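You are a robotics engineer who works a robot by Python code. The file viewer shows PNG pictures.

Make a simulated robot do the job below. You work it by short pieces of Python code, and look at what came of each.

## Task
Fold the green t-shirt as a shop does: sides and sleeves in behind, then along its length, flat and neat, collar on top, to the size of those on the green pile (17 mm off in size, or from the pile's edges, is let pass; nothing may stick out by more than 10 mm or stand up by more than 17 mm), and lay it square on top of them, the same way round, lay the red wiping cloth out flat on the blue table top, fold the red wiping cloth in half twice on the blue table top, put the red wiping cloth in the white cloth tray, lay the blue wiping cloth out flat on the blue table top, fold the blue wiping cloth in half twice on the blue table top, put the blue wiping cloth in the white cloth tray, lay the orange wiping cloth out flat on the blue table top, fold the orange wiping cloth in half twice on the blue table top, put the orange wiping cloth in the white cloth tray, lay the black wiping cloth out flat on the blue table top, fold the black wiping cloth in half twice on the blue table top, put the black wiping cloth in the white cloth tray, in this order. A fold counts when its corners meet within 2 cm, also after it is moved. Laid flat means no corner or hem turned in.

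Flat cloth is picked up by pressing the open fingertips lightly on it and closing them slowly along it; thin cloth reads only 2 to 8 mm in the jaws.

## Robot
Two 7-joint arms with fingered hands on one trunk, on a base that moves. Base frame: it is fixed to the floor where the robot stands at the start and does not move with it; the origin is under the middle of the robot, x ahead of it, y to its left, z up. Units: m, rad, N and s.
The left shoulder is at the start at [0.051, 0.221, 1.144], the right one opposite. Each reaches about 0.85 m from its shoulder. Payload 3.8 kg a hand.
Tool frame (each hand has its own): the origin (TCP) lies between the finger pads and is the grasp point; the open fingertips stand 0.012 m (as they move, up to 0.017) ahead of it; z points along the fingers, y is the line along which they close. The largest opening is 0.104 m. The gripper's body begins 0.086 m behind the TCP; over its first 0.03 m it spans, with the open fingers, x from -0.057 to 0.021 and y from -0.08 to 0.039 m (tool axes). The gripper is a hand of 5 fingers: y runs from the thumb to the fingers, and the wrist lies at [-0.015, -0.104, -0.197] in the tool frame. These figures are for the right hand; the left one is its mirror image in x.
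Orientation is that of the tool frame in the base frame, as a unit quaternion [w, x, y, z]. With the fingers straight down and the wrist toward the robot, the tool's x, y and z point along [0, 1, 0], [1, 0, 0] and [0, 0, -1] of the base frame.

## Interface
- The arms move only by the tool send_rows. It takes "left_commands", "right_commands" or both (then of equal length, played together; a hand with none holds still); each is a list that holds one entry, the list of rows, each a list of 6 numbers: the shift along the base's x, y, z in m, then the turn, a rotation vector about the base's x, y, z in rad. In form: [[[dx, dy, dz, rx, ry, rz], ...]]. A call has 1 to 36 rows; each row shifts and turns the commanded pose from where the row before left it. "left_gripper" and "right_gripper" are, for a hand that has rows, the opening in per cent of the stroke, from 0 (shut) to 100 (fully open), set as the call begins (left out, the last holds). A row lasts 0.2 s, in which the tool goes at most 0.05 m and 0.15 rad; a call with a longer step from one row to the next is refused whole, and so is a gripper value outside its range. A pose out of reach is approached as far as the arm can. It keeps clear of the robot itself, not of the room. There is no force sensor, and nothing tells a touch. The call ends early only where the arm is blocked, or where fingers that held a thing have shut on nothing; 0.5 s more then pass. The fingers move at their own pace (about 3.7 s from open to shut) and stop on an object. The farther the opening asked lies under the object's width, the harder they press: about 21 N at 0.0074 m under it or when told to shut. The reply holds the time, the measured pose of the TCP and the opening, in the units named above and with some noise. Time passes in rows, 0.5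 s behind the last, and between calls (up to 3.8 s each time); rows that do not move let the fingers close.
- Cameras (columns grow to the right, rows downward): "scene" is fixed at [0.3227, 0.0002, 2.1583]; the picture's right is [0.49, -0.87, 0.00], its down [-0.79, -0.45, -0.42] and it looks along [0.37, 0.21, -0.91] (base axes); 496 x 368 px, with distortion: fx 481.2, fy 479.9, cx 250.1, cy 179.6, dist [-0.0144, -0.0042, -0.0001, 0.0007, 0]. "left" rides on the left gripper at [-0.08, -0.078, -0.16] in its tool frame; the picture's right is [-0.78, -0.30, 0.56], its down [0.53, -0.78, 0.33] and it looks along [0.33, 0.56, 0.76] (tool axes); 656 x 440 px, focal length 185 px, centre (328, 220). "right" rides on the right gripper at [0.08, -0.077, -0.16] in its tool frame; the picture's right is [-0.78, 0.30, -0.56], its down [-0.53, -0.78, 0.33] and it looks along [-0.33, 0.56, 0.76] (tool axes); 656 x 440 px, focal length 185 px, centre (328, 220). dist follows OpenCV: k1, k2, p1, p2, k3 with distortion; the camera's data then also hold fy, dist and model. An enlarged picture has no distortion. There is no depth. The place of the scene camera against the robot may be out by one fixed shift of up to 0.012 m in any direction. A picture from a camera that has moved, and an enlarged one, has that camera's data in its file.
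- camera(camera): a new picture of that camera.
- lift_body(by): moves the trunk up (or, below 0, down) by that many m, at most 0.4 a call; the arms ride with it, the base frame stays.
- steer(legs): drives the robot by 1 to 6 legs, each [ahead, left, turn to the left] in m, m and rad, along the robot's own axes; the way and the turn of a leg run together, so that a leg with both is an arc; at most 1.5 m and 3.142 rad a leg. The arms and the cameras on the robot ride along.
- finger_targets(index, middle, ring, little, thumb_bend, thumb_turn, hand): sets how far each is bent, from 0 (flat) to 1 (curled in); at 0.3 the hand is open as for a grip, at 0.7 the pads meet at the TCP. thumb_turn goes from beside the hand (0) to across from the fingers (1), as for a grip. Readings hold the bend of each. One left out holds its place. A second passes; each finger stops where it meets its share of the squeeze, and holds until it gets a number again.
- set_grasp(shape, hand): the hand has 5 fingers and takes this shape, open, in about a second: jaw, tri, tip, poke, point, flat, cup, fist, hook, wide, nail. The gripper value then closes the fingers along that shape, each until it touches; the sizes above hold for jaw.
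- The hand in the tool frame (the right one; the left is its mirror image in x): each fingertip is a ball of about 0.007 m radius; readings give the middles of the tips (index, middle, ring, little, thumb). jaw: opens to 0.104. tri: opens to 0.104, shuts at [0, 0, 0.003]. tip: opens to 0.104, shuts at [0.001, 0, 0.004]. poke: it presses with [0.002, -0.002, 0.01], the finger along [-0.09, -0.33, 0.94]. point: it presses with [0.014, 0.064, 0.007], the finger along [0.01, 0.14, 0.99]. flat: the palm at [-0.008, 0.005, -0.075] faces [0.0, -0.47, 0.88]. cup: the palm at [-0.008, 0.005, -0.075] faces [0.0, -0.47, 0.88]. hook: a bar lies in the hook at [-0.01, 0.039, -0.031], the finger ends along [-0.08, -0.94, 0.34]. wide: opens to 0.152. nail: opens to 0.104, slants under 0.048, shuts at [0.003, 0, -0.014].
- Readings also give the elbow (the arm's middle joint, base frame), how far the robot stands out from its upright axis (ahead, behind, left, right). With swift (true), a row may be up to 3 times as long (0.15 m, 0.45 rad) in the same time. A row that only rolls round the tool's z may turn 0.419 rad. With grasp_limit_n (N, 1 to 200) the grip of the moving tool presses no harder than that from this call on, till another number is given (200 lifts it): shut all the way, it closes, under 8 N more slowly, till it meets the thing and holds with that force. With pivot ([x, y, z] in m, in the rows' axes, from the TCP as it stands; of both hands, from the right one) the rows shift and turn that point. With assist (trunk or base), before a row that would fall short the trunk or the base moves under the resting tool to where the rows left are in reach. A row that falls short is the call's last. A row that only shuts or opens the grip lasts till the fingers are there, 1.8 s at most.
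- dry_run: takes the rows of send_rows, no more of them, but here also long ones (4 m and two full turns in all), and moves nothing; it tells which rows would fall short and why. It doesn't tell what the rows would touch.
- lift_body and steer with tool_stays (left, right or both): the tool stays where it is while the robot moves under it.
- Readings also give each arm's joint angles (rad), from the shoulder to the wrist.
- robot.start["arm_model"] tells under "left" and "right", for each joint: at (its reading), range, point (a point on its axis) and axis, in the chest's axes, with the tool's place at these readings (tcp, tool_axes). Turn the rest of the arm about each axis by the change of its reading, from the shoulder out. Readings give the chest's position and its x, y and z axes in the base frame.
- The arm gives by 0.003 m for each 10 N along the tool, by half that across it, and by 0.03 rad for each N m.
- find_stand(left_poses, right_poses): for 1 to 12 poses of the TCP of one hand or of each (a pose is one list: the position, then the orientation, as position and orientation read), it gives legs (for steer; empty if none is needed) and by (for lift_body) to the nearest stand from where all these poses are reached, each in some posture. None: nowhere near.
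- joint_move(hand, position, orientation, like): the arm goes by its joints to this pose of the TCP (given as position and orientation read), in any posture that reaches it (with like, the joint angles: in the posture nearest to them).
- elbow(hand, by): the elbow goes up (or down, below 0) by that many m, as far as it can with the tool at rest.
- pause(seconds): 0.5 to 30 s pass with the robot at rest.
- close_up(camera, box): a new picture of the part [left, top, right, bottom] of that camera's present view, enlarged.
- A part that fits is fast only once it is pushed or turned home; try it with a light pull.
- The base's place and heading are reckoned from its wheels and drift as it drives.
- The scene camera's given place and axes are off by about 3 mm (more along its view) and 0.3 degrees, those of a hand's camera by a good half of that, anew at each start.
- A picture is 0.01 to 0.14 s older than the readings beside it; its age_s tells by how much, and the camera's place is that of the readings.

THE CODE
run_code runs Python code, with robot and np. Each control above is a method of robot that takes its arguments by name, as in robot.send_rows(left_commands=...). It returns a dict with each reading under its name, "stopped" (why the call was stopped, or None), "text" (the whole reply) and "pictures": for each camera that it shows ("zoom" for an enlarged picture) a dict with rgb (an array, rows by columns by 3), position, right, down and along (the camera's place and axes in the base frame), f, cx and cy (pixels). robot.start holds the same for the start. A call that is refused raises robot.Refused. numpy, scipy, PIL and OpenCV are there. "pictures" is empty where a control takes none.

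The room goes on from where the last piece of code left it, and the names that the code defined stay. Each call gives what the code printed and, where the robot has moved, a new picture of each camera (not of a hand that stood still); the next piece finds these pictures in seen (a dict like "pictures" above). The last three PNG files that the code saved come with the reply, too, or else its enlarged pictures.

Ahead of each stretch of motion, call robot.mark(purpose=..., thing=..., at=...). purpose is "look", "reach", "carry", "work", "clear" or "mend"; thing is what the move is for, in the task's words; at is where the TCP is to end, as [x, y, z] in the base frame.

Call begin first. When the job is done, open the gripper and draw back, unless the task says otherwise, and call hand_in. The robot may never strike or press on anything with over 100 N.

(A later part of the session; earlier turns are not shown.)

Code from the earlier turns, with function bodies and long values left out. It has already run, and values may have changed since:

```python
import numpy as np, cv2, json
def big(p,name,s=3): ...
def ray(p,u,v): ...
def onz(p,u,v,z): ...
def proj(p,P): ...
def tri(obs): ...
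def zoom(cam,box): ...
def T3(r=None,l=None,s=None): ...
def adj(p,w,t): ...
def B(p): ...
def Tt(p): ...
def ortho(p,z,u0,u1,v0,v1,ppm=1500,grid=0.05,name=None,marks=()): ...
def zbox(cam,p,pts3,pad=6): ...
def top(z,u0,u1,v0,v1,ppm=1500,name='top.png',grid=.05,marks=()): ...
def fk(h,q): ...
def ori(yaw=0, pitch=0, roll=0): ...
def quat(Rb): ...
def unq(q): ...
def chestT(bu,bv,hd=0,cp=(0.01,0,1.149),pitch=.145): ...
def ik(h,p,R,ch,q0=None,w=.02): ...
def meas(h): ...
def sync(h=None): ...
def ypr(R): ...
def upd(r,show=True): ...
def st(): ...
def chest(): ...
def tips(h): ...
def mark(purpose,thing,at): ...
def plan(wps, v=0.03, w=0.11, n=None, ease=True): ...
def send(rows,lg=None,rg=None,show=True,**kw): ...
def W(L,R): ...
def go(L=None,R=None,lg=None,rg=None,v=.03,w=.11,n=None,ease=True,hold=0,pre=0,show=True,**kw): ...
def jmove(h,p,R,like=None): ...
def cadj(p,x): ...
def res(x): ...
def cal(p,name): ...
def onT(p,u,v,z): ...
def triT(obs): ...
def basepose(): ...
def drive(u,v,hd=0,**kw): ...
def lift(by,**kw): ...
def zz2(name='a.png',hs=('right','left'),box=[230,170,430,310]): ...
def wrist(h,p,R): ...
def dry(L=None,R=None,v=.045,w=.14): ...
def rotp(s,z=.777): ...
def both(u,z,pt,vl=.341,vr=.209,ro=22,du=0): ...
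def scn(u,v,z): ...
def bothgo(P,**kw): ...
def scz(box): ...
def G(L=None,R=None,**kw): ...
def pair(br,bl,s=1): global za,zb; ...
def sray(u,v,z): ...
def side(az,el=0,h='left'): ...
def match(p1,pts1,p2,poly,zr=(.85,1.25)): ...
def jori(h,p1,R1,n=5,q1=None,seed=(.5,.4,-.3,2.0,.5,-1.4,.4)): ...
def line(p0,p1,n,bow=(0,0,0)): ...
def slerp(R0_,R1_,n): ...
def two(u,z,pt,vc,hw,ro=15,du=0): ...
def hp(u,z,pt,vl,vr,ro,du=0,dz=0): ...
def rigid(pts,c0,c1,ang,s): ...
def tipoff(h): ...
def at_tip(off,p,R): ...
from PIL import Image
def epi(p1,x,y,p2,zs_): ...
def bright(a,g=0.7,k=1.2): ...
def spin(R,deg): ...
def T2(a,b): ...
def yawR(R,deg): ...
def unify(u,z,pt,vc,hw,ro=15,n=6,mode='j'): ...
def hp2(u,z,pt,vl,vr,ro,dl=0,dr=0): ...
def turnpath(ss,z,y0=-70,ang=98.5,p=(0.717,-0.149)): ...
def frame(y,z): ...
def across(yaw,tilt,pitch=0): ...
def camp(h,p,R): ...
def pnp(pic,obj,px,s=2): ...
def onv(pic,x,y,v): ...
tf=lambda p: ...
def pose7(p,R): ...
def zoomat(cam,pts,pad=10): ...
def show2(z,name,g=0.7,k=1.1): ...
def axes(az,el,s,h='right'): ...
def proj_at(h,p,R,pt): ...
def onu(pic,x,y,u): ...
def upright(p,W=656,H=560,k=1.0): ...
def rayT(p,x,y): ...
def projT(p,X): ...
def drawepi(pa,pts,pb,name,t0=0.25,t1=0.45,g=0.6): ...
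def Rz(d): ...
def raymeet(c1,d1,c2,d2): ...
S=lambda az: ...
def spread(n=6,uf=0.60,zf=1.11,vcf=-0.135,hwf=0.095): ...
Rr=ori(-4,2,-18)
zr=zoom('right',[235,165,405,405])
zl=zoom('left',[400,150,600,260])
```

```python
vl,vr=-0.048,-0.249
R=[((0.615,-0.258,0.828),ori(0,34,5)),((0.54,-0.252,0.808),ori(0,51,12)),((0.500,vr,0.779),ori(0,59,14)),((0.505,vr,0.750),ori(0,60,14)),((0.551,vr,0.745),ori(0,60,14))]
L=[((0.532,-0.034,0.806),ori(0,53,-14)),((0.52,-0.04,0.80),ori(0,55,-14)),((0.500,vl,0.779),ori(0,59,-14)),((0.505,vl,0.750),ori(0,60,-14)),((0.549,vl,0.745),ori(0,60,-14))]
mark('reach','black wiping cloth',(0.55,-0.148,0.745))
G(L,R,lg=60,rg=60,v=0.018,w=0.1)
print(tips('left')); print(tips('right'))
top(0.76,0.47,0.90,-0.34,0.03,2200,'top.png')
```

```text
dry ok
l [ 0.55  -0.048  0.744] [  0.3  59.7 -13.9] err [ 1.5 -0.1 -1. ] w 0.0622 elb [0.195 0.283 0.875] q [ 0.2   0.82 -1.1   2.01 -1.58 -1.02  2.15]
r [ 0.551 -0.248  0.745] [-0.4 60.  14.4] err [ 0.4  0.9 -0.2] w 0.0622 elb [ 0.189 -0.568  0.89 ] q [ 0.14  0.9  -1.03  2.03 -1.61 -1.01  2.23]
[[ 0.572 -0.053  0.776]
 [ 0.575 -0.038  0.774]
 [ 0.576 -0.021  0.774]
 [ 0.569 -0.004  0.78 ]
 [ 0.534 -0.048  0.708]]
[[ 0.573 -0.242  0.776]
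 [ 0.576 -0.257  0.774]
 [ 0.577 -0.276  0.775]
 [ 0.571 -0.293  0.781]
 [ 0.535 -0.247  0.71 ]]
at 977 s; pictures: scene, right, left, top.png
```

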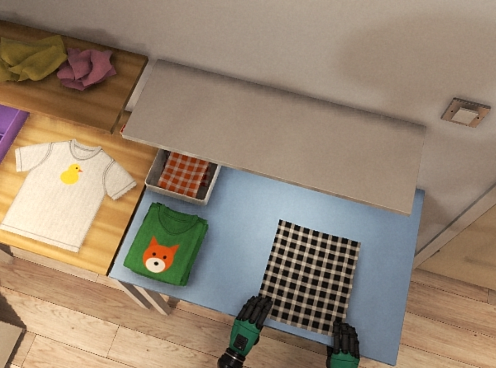

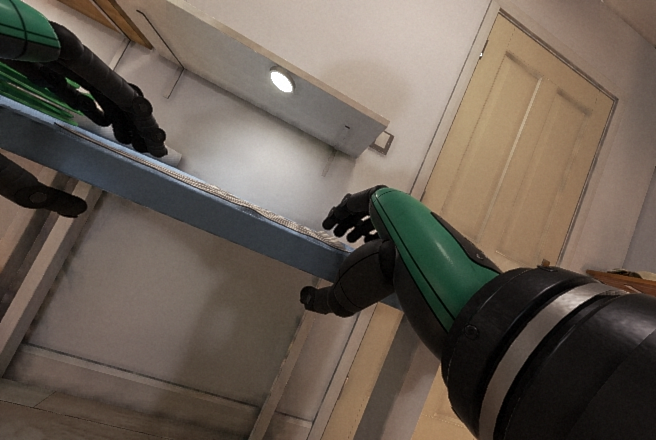

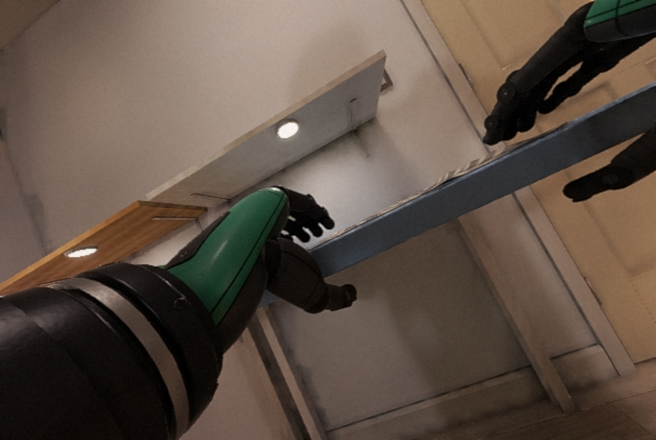

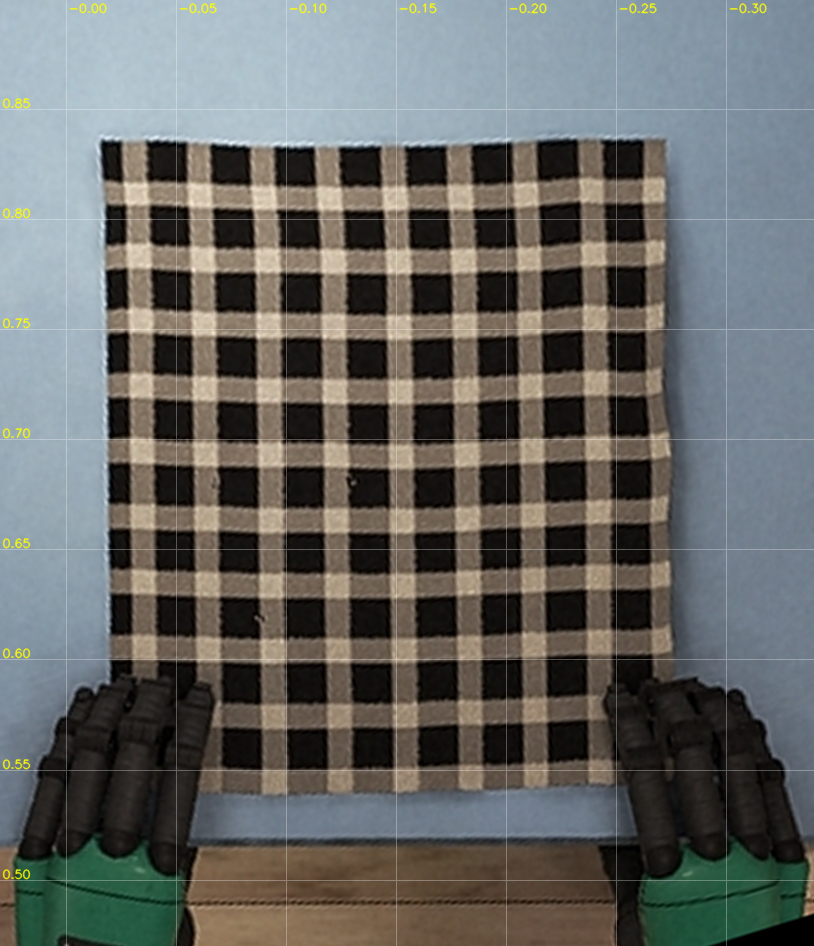

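```python
mark('work','black wiping cloth',(0.50,-0.148,0.733))
bothgo([hp2(.550,.7335,60,vl,vr,14,-0.001,0.001)],n=3,show=False)
bothgo([hp2(.499,.7335,60,vl,vr,14,0,0)],v=0.007)
print(tips('left')); print(tips('right'))
top(0.76,0.45,0.86,-0.34,0.03,2200,'top.png')
zr=zoom('right',[20,90,360,290]); show2(zr,'zr.png',0.55,1.25)
zl=zoom('left',[300,90,640,290]); show2(zl,'zl.png',0.55,1.25)
```

```text
dry ok
left hand would fall short: row 2 (row 2: the arm would meet the robot's body; short by 0.009 m and 0.0 rad; the last pose is in reach with the trunk moved by -0.05 m; with assist the robot looks for a place from which the rows are in reach)
right hand would fall short: row 2 (row 2: the arm would meet the robot's body; short by 0.007 m and 0.0 rad; the last pose is in reach with the trunk moved by -0.05 m; with assist the robot looks for a place from which the rows are in reach)
Traceback (most recent call last):
  File "code372", line 3, in <module>
    bothgo([hp2(.499,.7335,60,vl,vr,14,0,0)],v=0.007)
    ~~~~~~^^^^^^^^^^^^^^^^^^^^^^^^^^^^^^^^^^^^^^^^^^^
  File "code60", line 4, in bothgo
    if not dry(L,Rr): raise RuntimeError('dry')
                      ^^^^^^^^^^^^^^^^^^^^^^^^^
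RuntimeError: dry
at 978 s; pictures: scene, right, left
```

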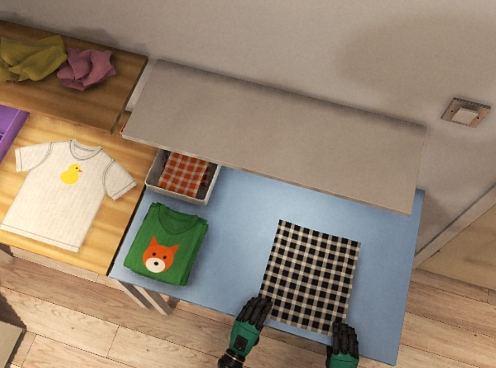

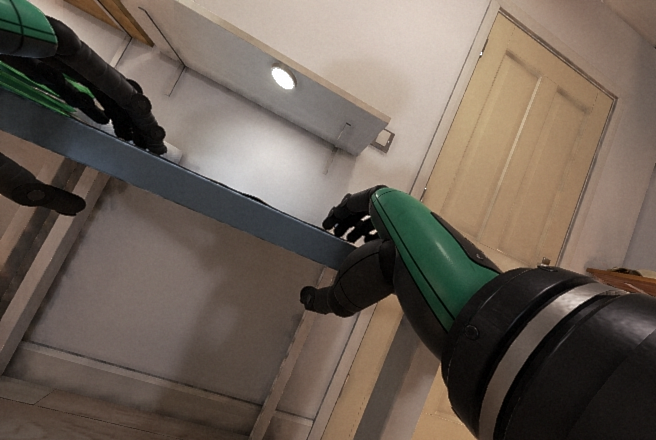

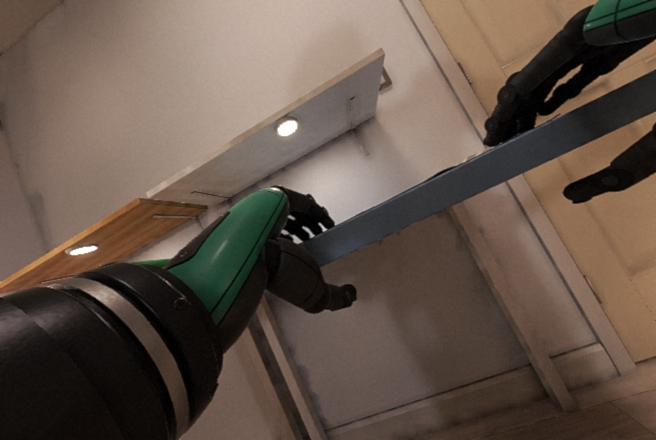

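```python
st()
for ro,pt,zz in [(19,60,.7335),(22,60,.7335),(14,55,.7365),(19,57,.735)]:
    print(ro,pt); q_=[hp2(.499,zz,pt,vl,vr,ro,0,0),hp2(.515,.75,pt,vl,vr,ro,0,0),hp2(.505,.775,pt,vl,vr,ro,0,0)]
    dry([p[0] for p in q_],[p[1] for p in q_])
    o=tipoff('left'); print(np.round(np.array(o)@ori(0,pt,-ro).T,3).tolist() if np.array(o).ndim==2 else o)
```

```text
l [ 0.55  -0.048  0.735] [  0.5  60.  -14.2] err [ 0.7 -0.2  1.3] w 0.0636 elb [0.195 0.28  0.871] q [ 0.2   0.81 -1.1   1.98 -1.61 -1.03  2.18]
r [ 0.552 -0.248  0.734] [-0.4 60.1 14.5] err [0.9 0.6 0.6] w 0.0624 elb [ 0.189 -0.565  0.886] q [ 0.15  0.88 -1.04  1.99 -1.64 -1.01  2.26]
19 60
dry ok
[[0.021, -0.005, 0.032], [0.026, 0.009, 0.031], [0.028, 0.027, 0.03], [0.022, 0.044, 0.034], [-0.016, -0.0, -0.036]]
22 60
dry ok
[[0.02, -0.005, 0.032], [0.027, 0.009, 0.031], [0.029, 0.026, 0.03], [0.024, 0.044, 0.033], [-0.016, -0.001, -0.036]]
14 55
dry ok
[[0.024, -0.005, 0.03], [0.028, 0.01, 0.029], [0.028, 0.027, 0.029], [0.022, 0.044, 0.034], [-0.019, -0.0, -0.034]]
19 57
dry ok
[[0.022, -0.005, 0.031], [0.028, 0.009, 0.03], [0.029, 0.027, 0.029], [0.024, 0.044, 0.033], [-0.018, -0.0, -0.035]]
at 978 s; pictures: scene
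```

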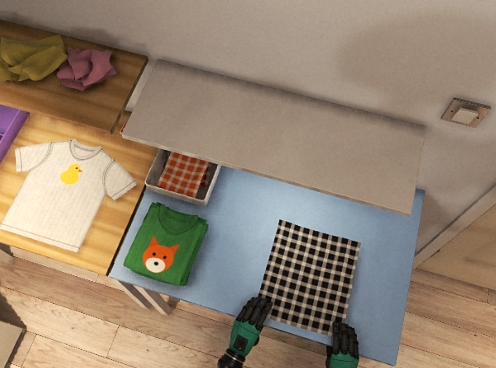

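```python
bothgo([hp2(.545,.7330,59,vl,vr,15,-0.001,0.001),hp2(.499,.7332,57,vl,vr,17,0,0)],v=0.007)
print(tips('left')); print(tips('right'))
top(0.76,0.45,0.86,-0.34,0.03,2200,'top.png')
zr=zoom('right',[20,90,360,290]); show2(zr,'zr.png',0.55,1.25)
zl=zoom('left',[300,90,640,290]); show2(zl,'zl.png',0.55,1.25)
```

```text
dry ok
l [ 0.501 -0.048  0.737] [  0.3  57.7 -17.1] err [2.4 0.4 3.6] w 0.0633 elb [0.18  0.299 0.89 ] q [ 0.13  0.9  -1.16  2.08 -1.64 -1.07  2.21]
r [ 0.499 -0.249  0.734] [ 0.2 57.4 16.6] err [0.3 0.3 0.8] w 0.0627 elb [ 0.171 -0.582  0.907] q [ 0.05  0.98 -1.08  2.09 -1.67 -1.06  2.28]
[[ 0.523 -0.053  0.768]
 [ 0.528 -0.038  0.766]
 [ 0.529 -0.021  0.766]
 [ 0.523 -0.003  0.771]
 [ 0.484 -0.048  0.702]]
[[ 0.522 -0.242  0.765]
 [ 0.527 -0.258  0.763]
 [ 0.527 -0.276  0.763]
 [ 0.522 -0.293  0.768]
 [ 0.481 -0.248  0.7  ]]
at 980 s; pictures: scene, right, left, top.png, zr.png, zl.png
```

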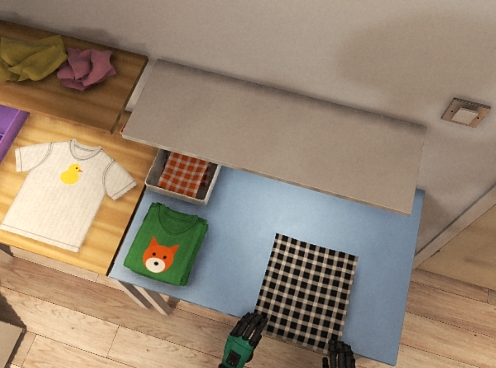

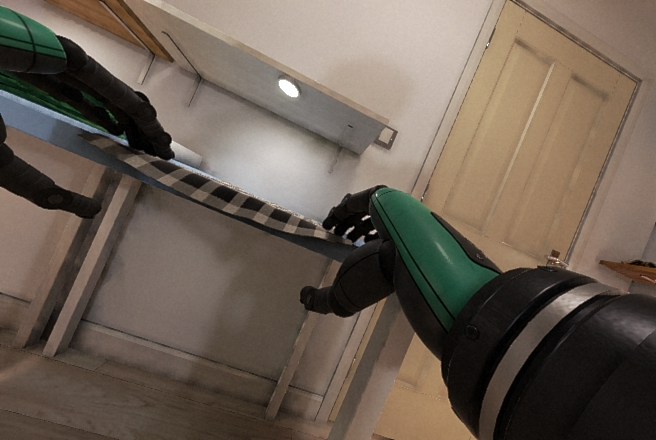

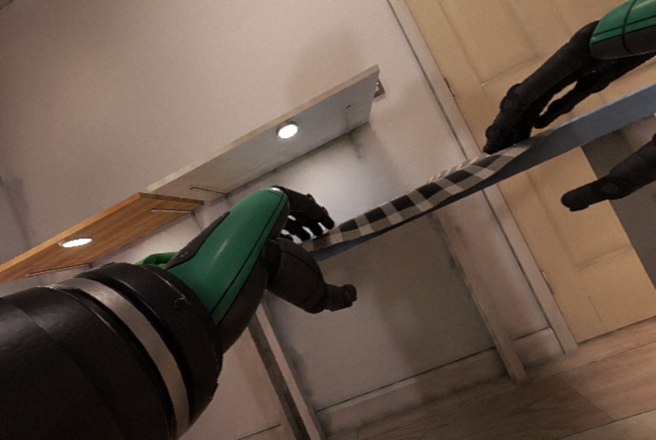

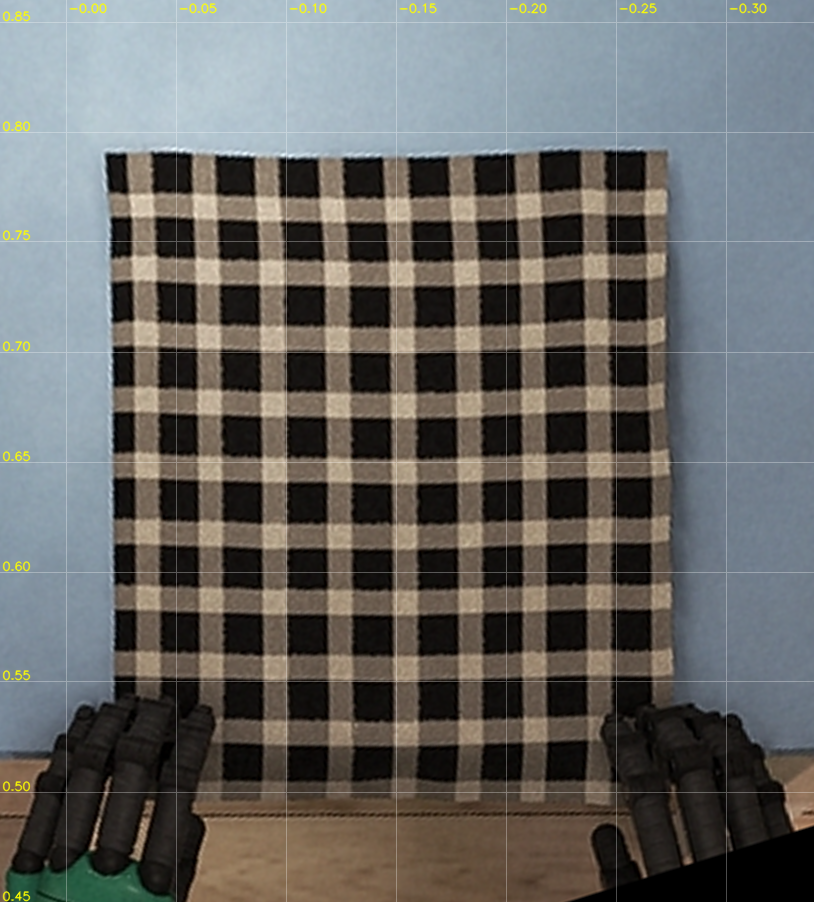

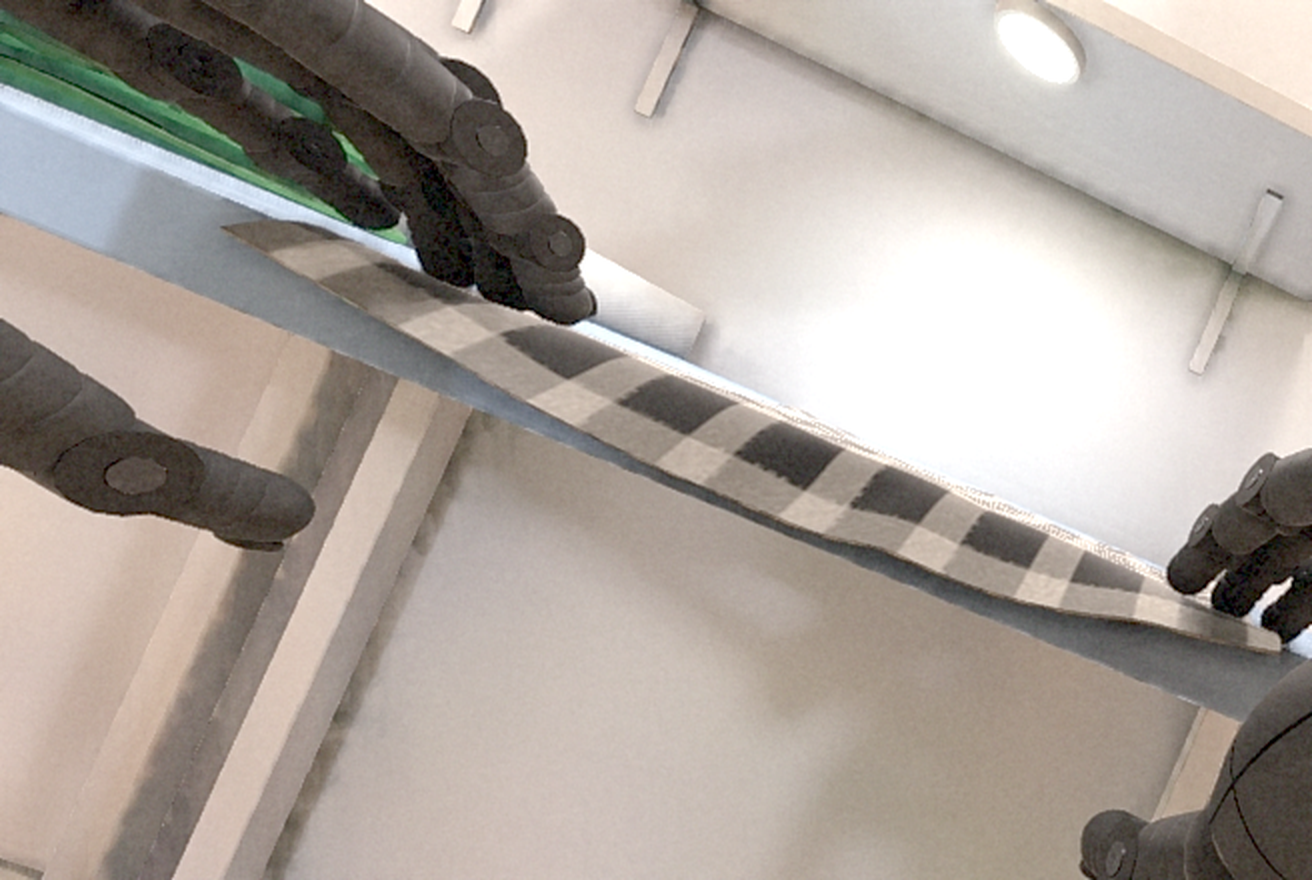

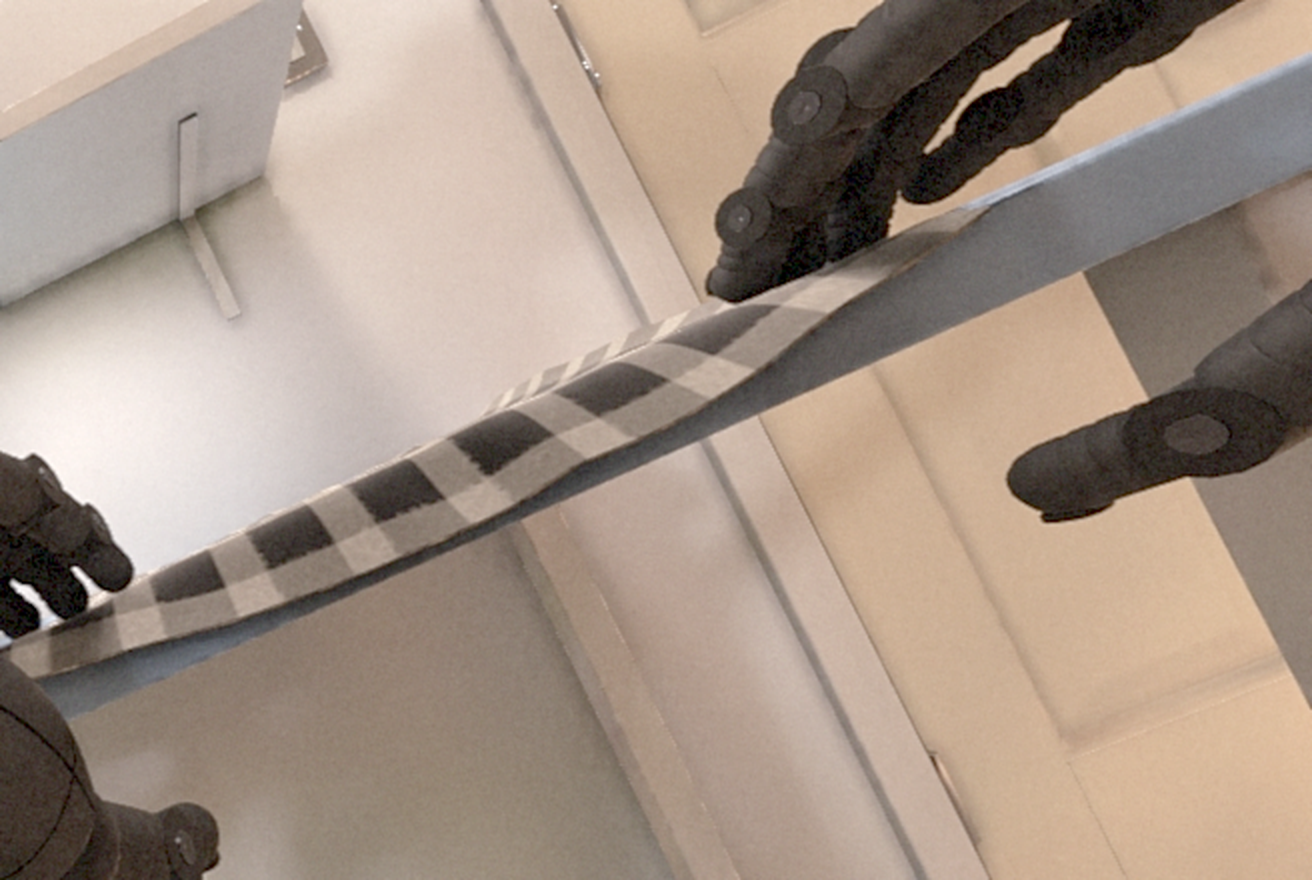

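```python
st()
```

```text
l [ 0.501 -0.048  0.737] [  0.3  57.7 -17.1] err [2.4 0.4 3.6] w 0.0633 elb [0.18  0.299 0.89 ] q [ 0.13  0.9  -1.16  2.08 -1.64 -1.07  2.21]
r [ 0.499 -0.249  0.734] [ 0.2 57.4 16.6] err [0.3 0.3 0.8] w 0.0627 elb [ 0.171 -0.582  0.907] q [ 0.05  0.98 -1.08  2.09 -1.67 -1.06  2.28]
at 980 s; pictures: none, as the robot has not moved
```

```python
print('L tips',tips('left').round(4)); print('R tips',tips('right').round(4))
zz=top(0.757,0.44,0.84,-0.36,0.06,1800,'top.png')
pr=robot.camera(camera='right')['pictures']['right']; pl=robot.camera(camera='left')['pictures']['left']
Image.fromarray(bright(pr['rgb'],0.6,1.2)).resize((1312,880),Image.LANCZOS).save('r.png')
Image.fromarray(bright(pl['rgb'],0.6,1.2)).resize((1312,880),Image.LANCZOS).save('l.png')
```

```text
L tips [[ 0.523 -0.053  0.768]
 [ 0.528 -0.038  0.766]
 [ 0.529 -0.021  0.766]
 [ 0.523 -0.003  0.771]
 [ 0.484 -0.048  0.702]]
R tips [[ 0.522 -0.242  0.765]
 [ 0.527 -0.258  0.762]
 [ 0.527 -0.276  0.763]
 [ 0.522 -0.293  0.768]
 [ 0.481 -0.248  0.7  ]]
at 980 s; pictures: top.png, r.png, l.png
```

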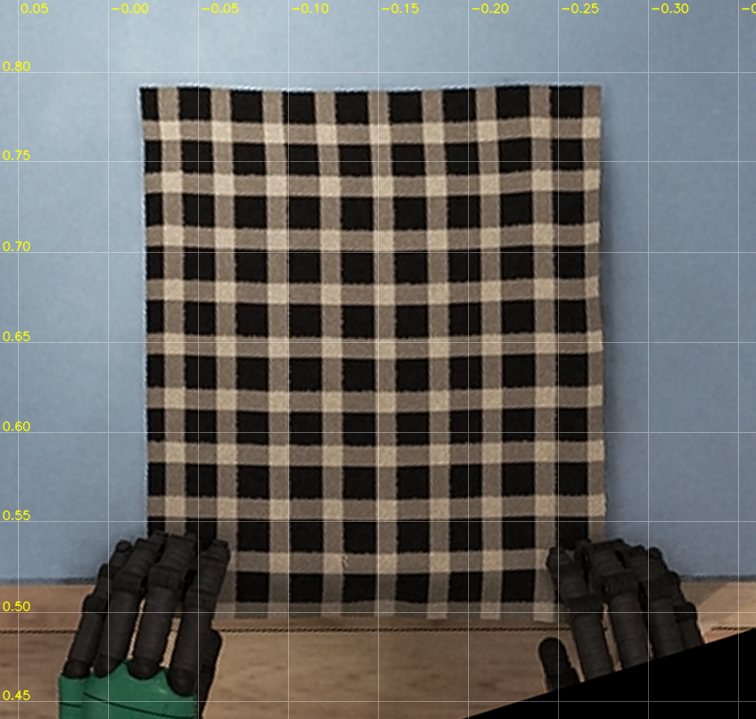

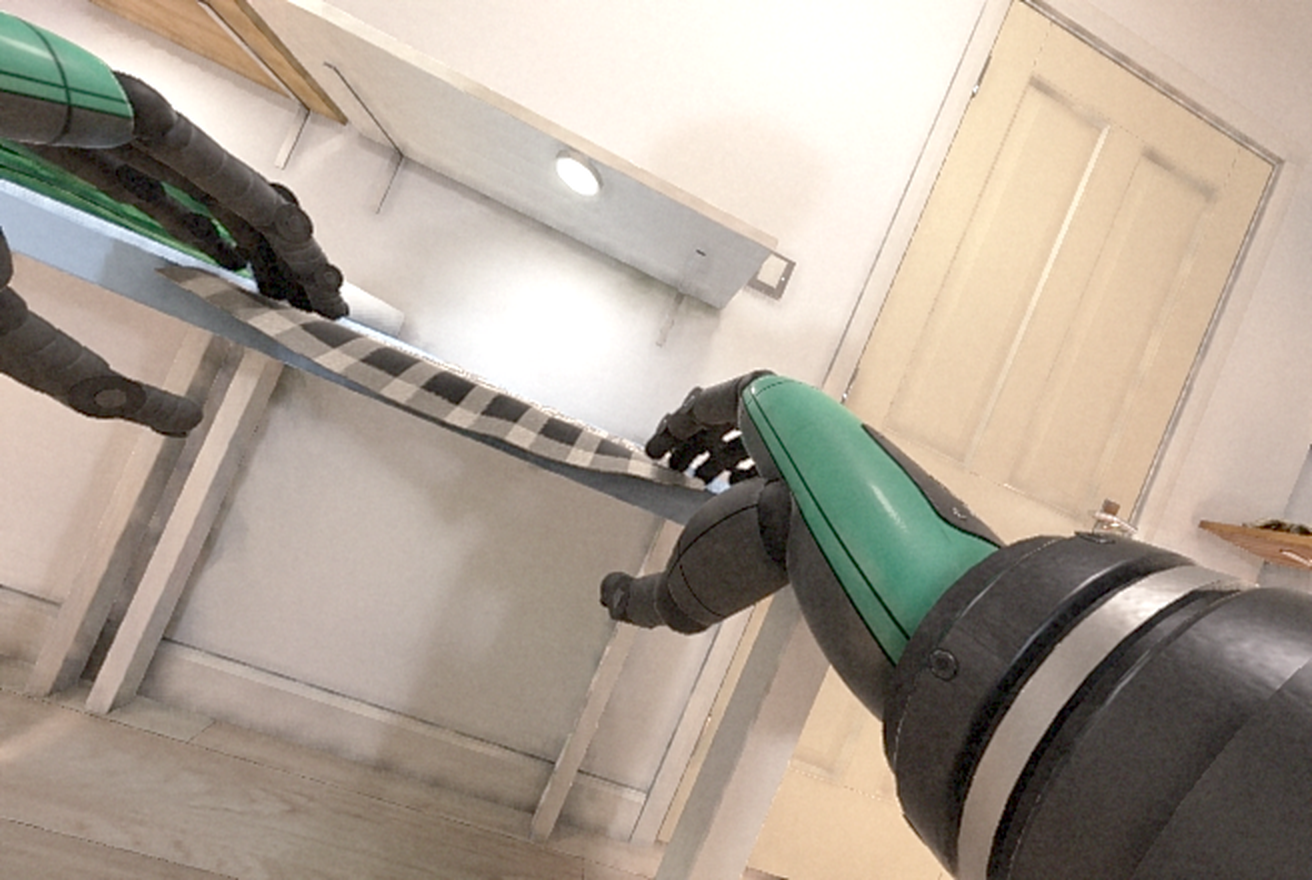

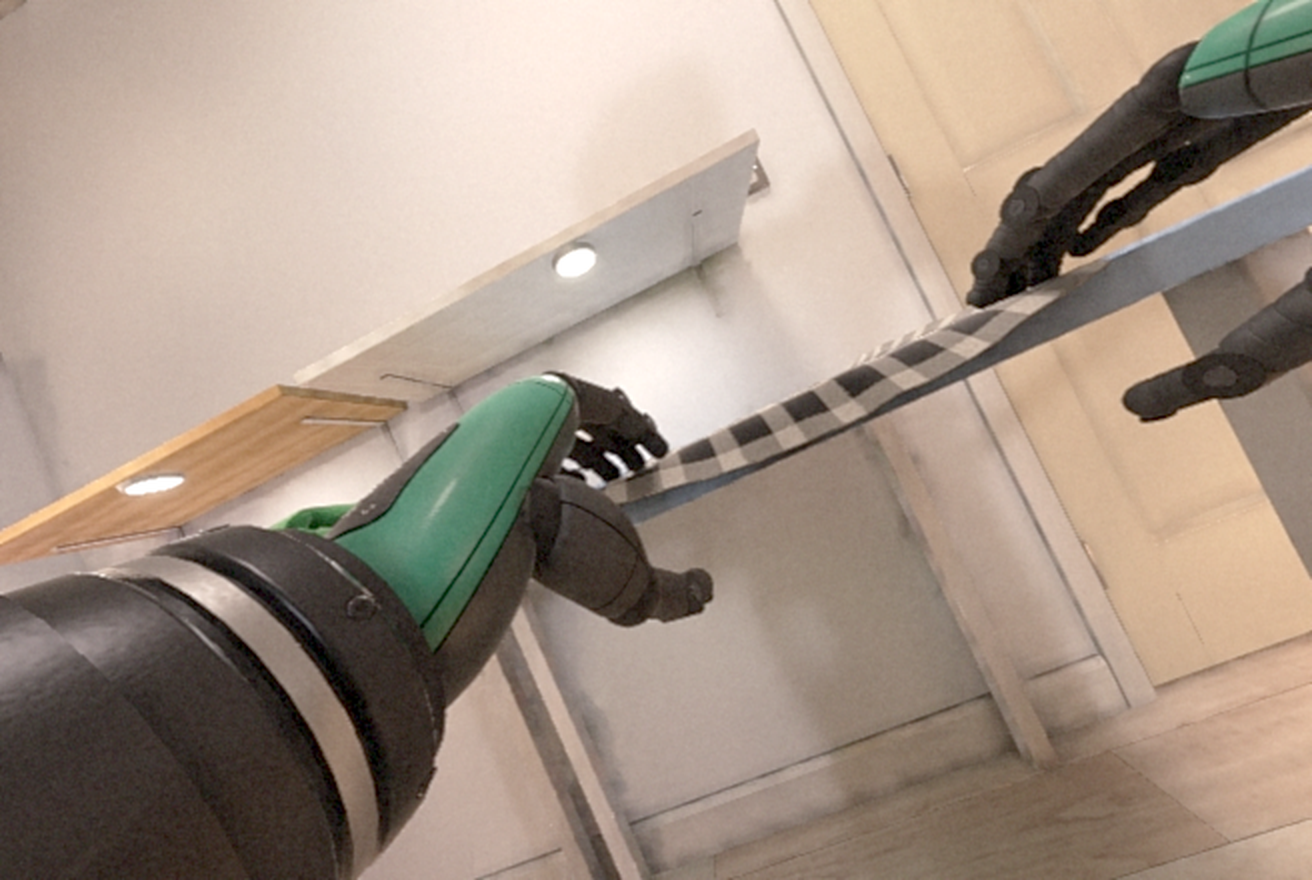

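```python
vl,vr=-0.048,-0.249
mark('reach','black wiping cloth',(0.508,vl,0.774))
P=[hp(.502,.745,59,vl,vr,17),hp(.518,.748,63,vl,vr,17)]
bothgo(P,v=.012,show=False)
print('L tips',tips('left').round(4)); print('R tips',tips('right').round(4))
za=zoomat('right',[(0.47,-0.01,0.70),(0.54,-0.09,0.79),(0.47,-0.09,0.70),(0.54,-0.01,0.79)],12)
zb=zoomat('left',[(0.47,-0.21,0.70),(0.54,-0.29,0.79),(0.47,-0.29,0.70),(0.54,-0.21,0.79)],12)
Image.fromarray(np.hstack([bright(upright(za)['rgb'],0.6,1.2),bright(upright(zb)['rgb'],0.6,1.2)])).save('a.png')
```

```text
dry ok
L tips [[ 0.539 -0.054  0.78 ]
 [ 0.544 -0.039  0.778]
 [ 0.545 -0.023  0.777]
 [ 0.538 -0.004  0.783]
 [ 0.505 -0.049  0.711]]
R tips [[ 0.538 -0.241  0.78 ]
 [ 0.543 -0.259  0.779]
 [ 0.544 -0.275  0.779]
 [ 0.539 -0.293  0.784]
 [ 0.504 -0.247  0.712]]
at 982 s; pictures: scene, right, left, a.png
```

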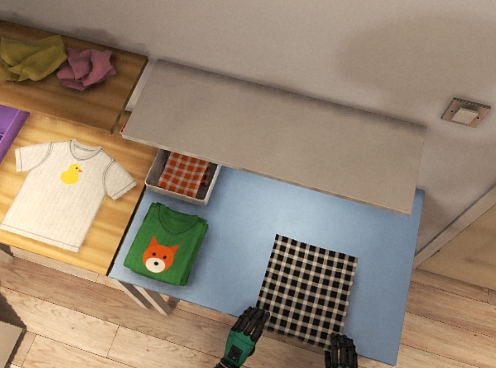

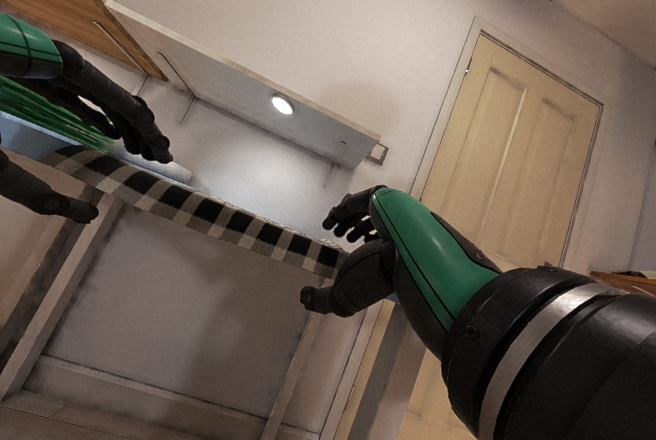

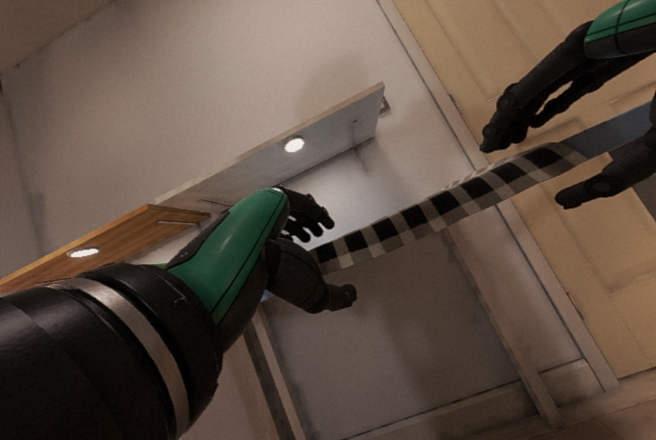

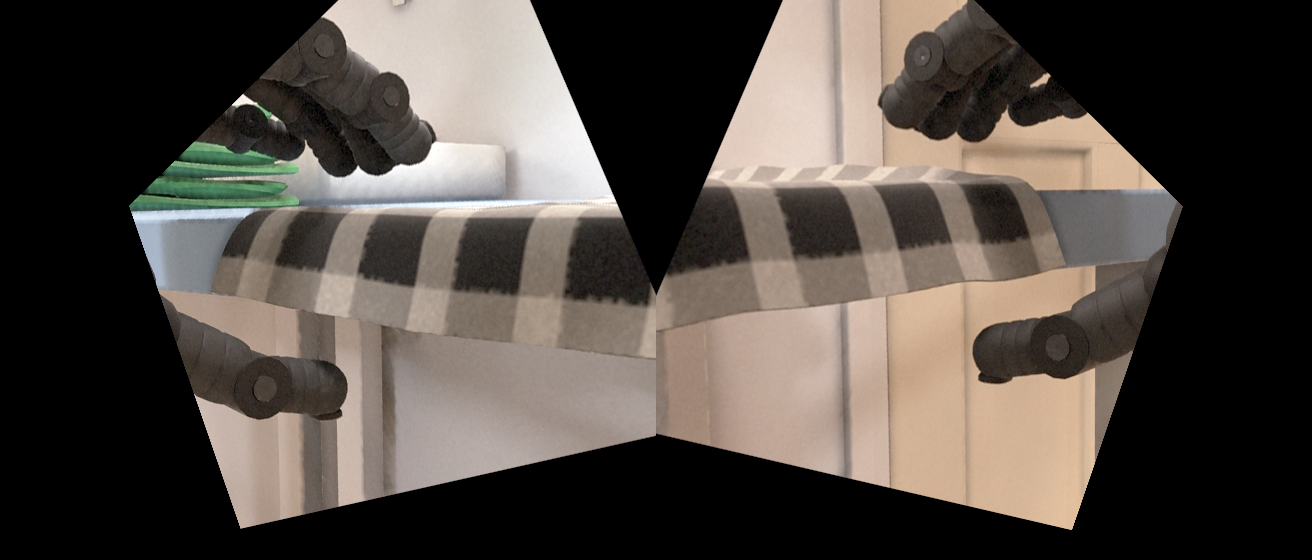

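```python
ua,ub=upright(za),upright(zb)
print('L corner',onv(ua,212,292,-0.022).round(4))
print('R corner',onv(ub,408,267,-0.276).round(4))
print('L thumb tip',onv(ua,325,385,-0.049).round(4),' R thumb', onv(ub,340,352,-0.247).round(4))
# whole views for triangulation of the hem
zr=upright(zoom('right',[30,110,370,330])); zl=upright(zoom('left',[280,110,620,330]))
show2(zr,'r.png',0.6,1.2); show2(zl,'l.png',0.6,1.2)
zz=top(0.74,0.46,0.60,-0.32,0.02,3500,'top.png',grid=.01)
```

```text
L corner [ 0.487 -0.022  0.73 ]
R corner [ 0.502 -0.276  0.737]
L thumb tip [ 0.506 -0.049  0.703]  R thumb [ 0.501 -0.247  0.716]
at 982 s; pictures: r.png, l.png, top.png
```

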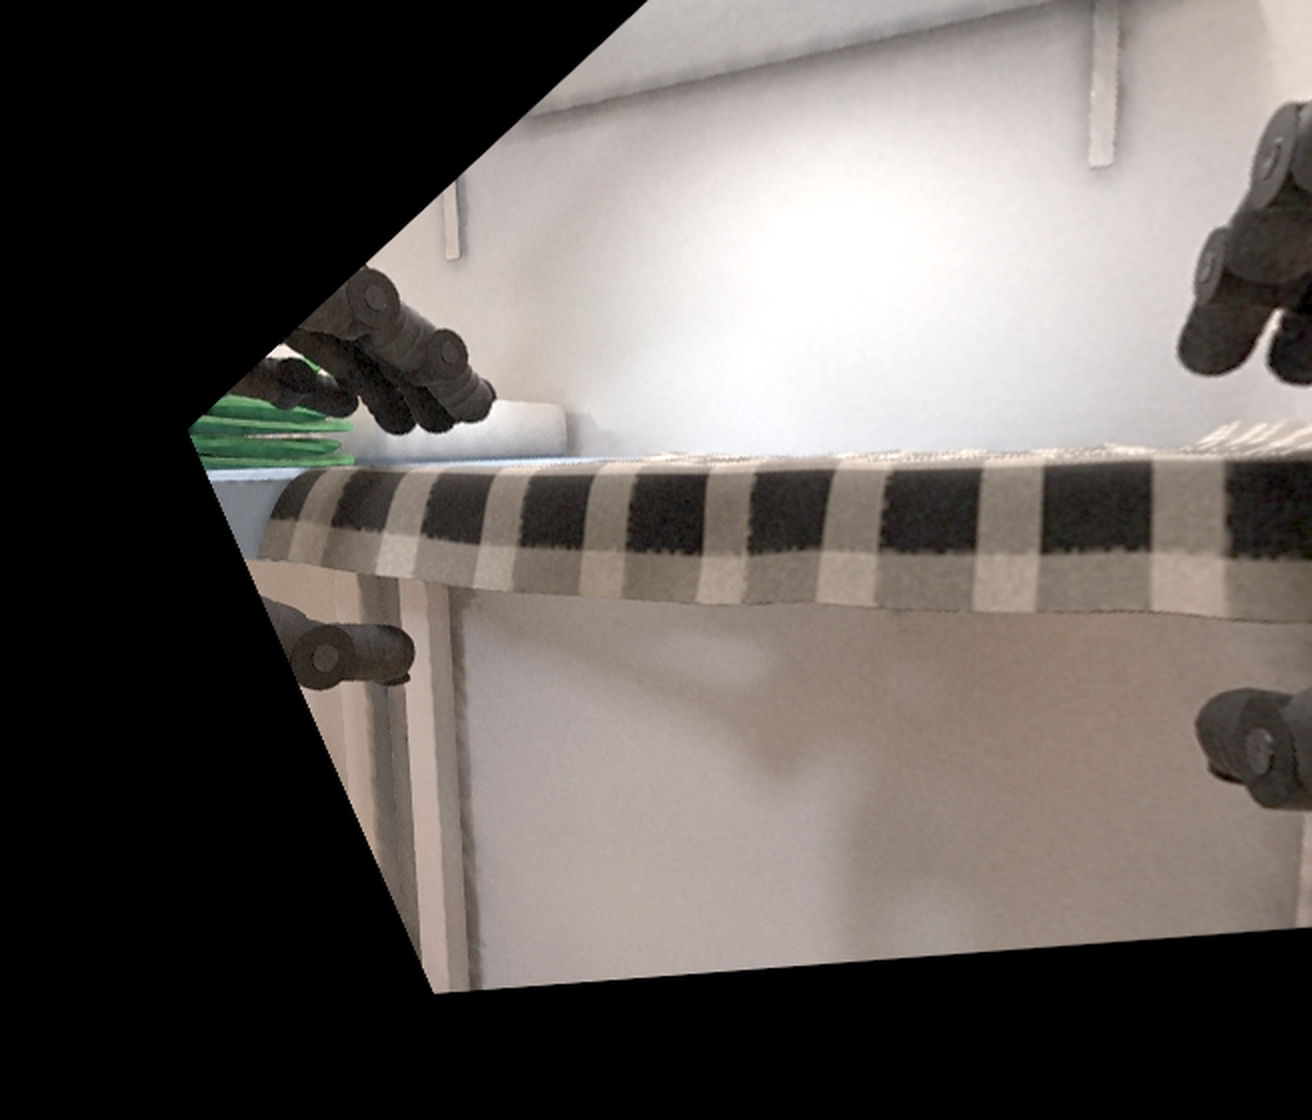

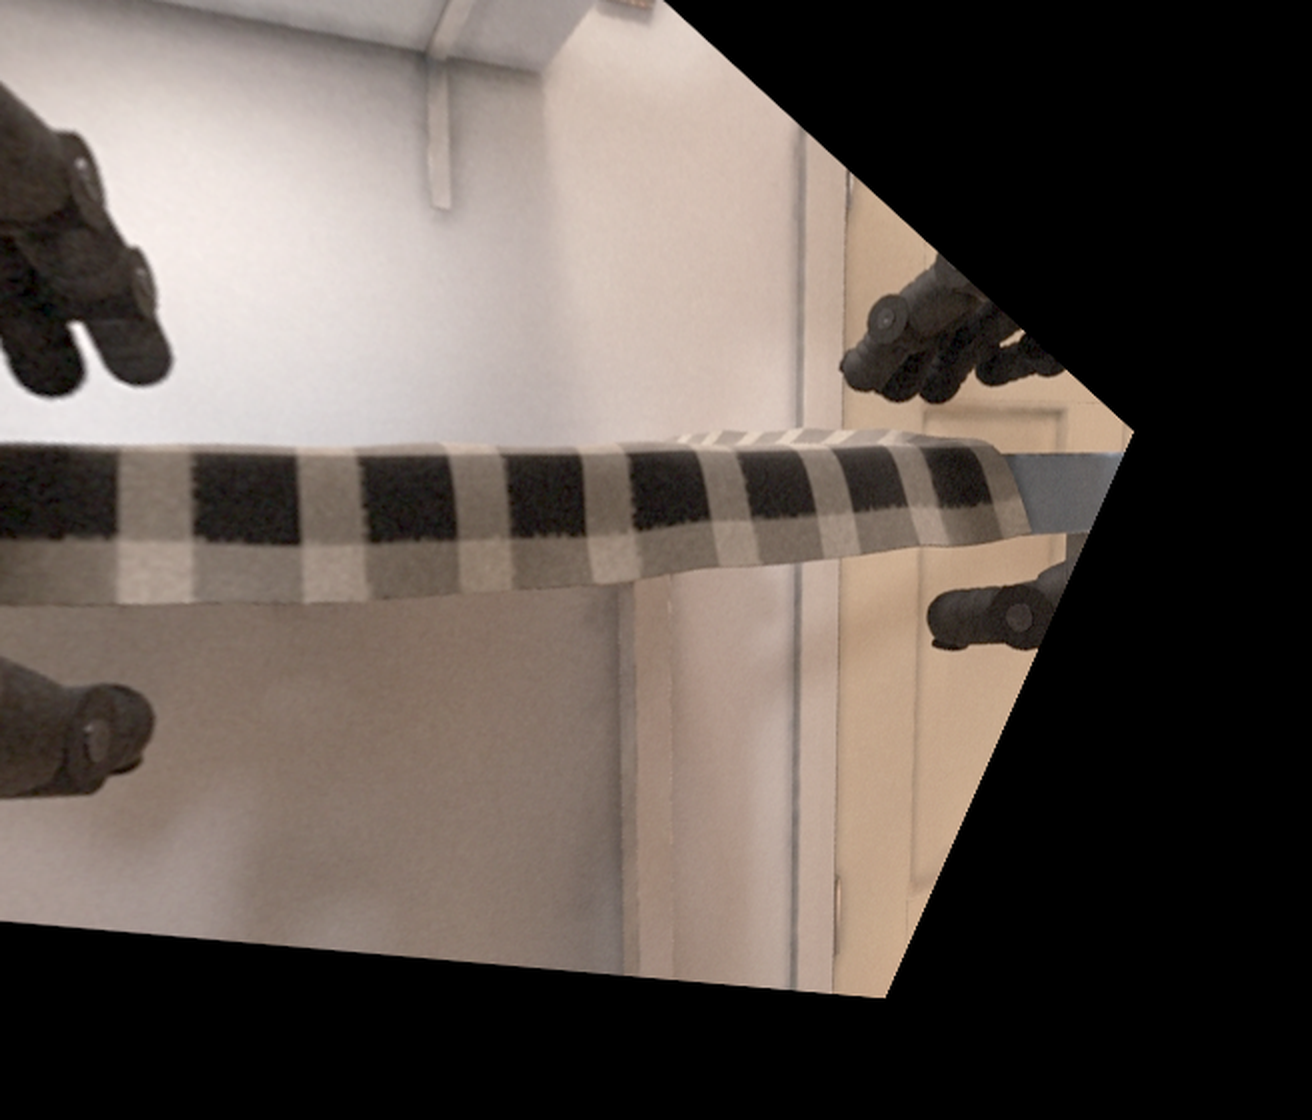

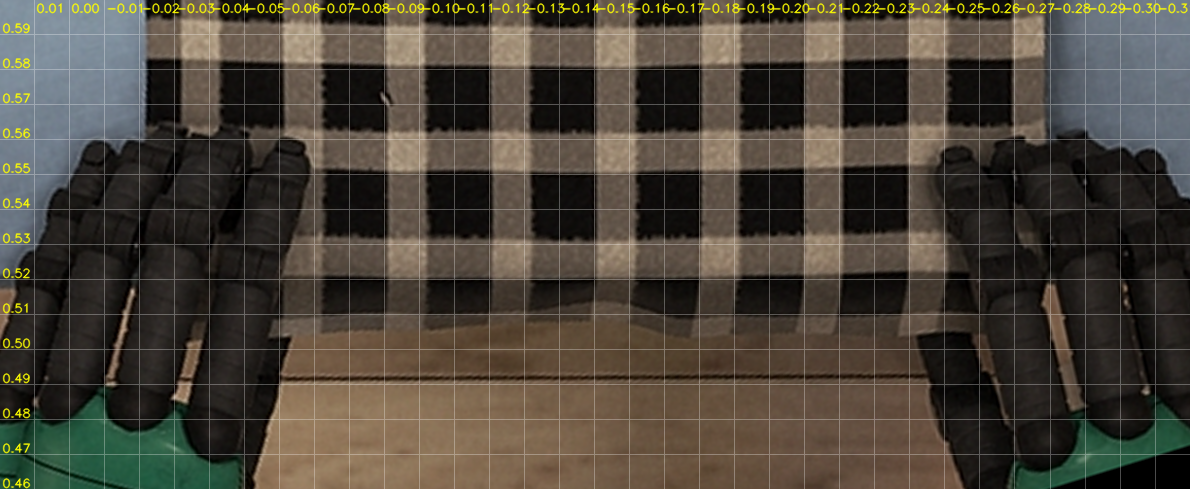

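```python
for n,a,b in [(2,(399,577),(154,604)),(3,(495,590),(335,601)),(4,(602,598),(487,593)),(5,(721,603),(617,582)),(6,(845,604),(739,567)),(7,(1005,611),(842,557)),(8,(1190,614),(934,545))]:
    print(n,T2(a,b))
print('stripe inner edge')
for n,a,b in [(2,(403,538),(155,538)),(3,(500,544),(332,543)),(7,(1008,551),(836,514)),(8,(1188,553),(926,509))]:
    print(n,T2(a,b))
print('top')
for n,a,b in [(2,(418,473),(157,448)),(8,(1188,460),(905,450))]:
    print(n,T2(a,b))
print('Lthumb',T2((392,648),(122,718)),'Rthumb',T2((1228,722),(950,612)))
```

```text
2 ([0.498, -0.061, 0.73], np.float64(11.4))
3 ([0.499, -0.091, 0.728], np.float64(10.0))
4 ([0.501, -0.12, 0.728], np.float64(8.3))
5 ([0.502, -0.15, 0.728], np.float64(7.1))
6 ([0.497, -0.178, 0.731], np.float64(7.1))
7 ([0.498, -0.208, 0.732], np.float64(7.4))
8 ([0.498, -0.238, 0.734], np.float64(7.6))
stripe inner edge
2 ([0.499, -0.062, 0.74], np.float64(13.4))
3 ([0.502, -0.091, 0.739], np.float64(9.6))
7 ([0.501, -0.208, 0.743], np.float64(6.6))
8 ([0.501, -0.237, 0.743], np.float64(6.1))
top
2 ([0.505, -0.062, 0.757], np.float64(11.8))
8 ([0.51, -0.237, 0.759], np.float64(5.2))
Lthumb ([0.502, -0.054, 0.709], np.float64(10.7)) Rthumb ([0.498, -0.244, 0.715], np.float64(7.6))
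at 982 s; pictures: none, as the robot has not moved
```

```python
P=[hp(u,z,63,vl,vr,17) for u,z in [(.5185,.7525),(.5185,.757),(.514,.761),(.509,.764),(.506,.7685),(.506,.773)]]
bothgo(P,n=6,ease=False,lg=30,rg=30,show=False)
print('L tips',tips('left').round(4)[[0,1,4]]); print('R tips',tips('right').round(4)[[0,1,4]])
def both_close(name='a.png',u0=.47,u1=.54,z0=.72,z1=.81,wl=(-0.01,-0.09),wr=(-0.21,-0.29)):
    global za,zb,ua,ub
    za=zoomat('right',[(u,v,z) for u in(u0,u1) for v in wl for z in (z0,z1)],6)
    zb=zoomat('left',[(u,v,z) for u in(u0,u1) for v in wr for z in (z0,z1)],6)
    ua,ub=upright(za),upright(zb)
    Image.fromarray(np.hstack([bright(ua['rgb'],0.6,1.2),bright(ub['rgb'],0.6,1.2)])).save(name)
both_close()
```

```text
dry ok
L tips [[ 0.519 -0.055  0.791]
 [ 0.523 -0.039  0.789]
 [ 0.499 -0.05   0.75 ]]
R tips [[ 0.519 -0.242  0.792]
 [ 0.523 -0.259  0.79 ]
 [ 0.498 -0.247  0.75 ]]
at 984 s; pictures: scene, right, left, a.png
```

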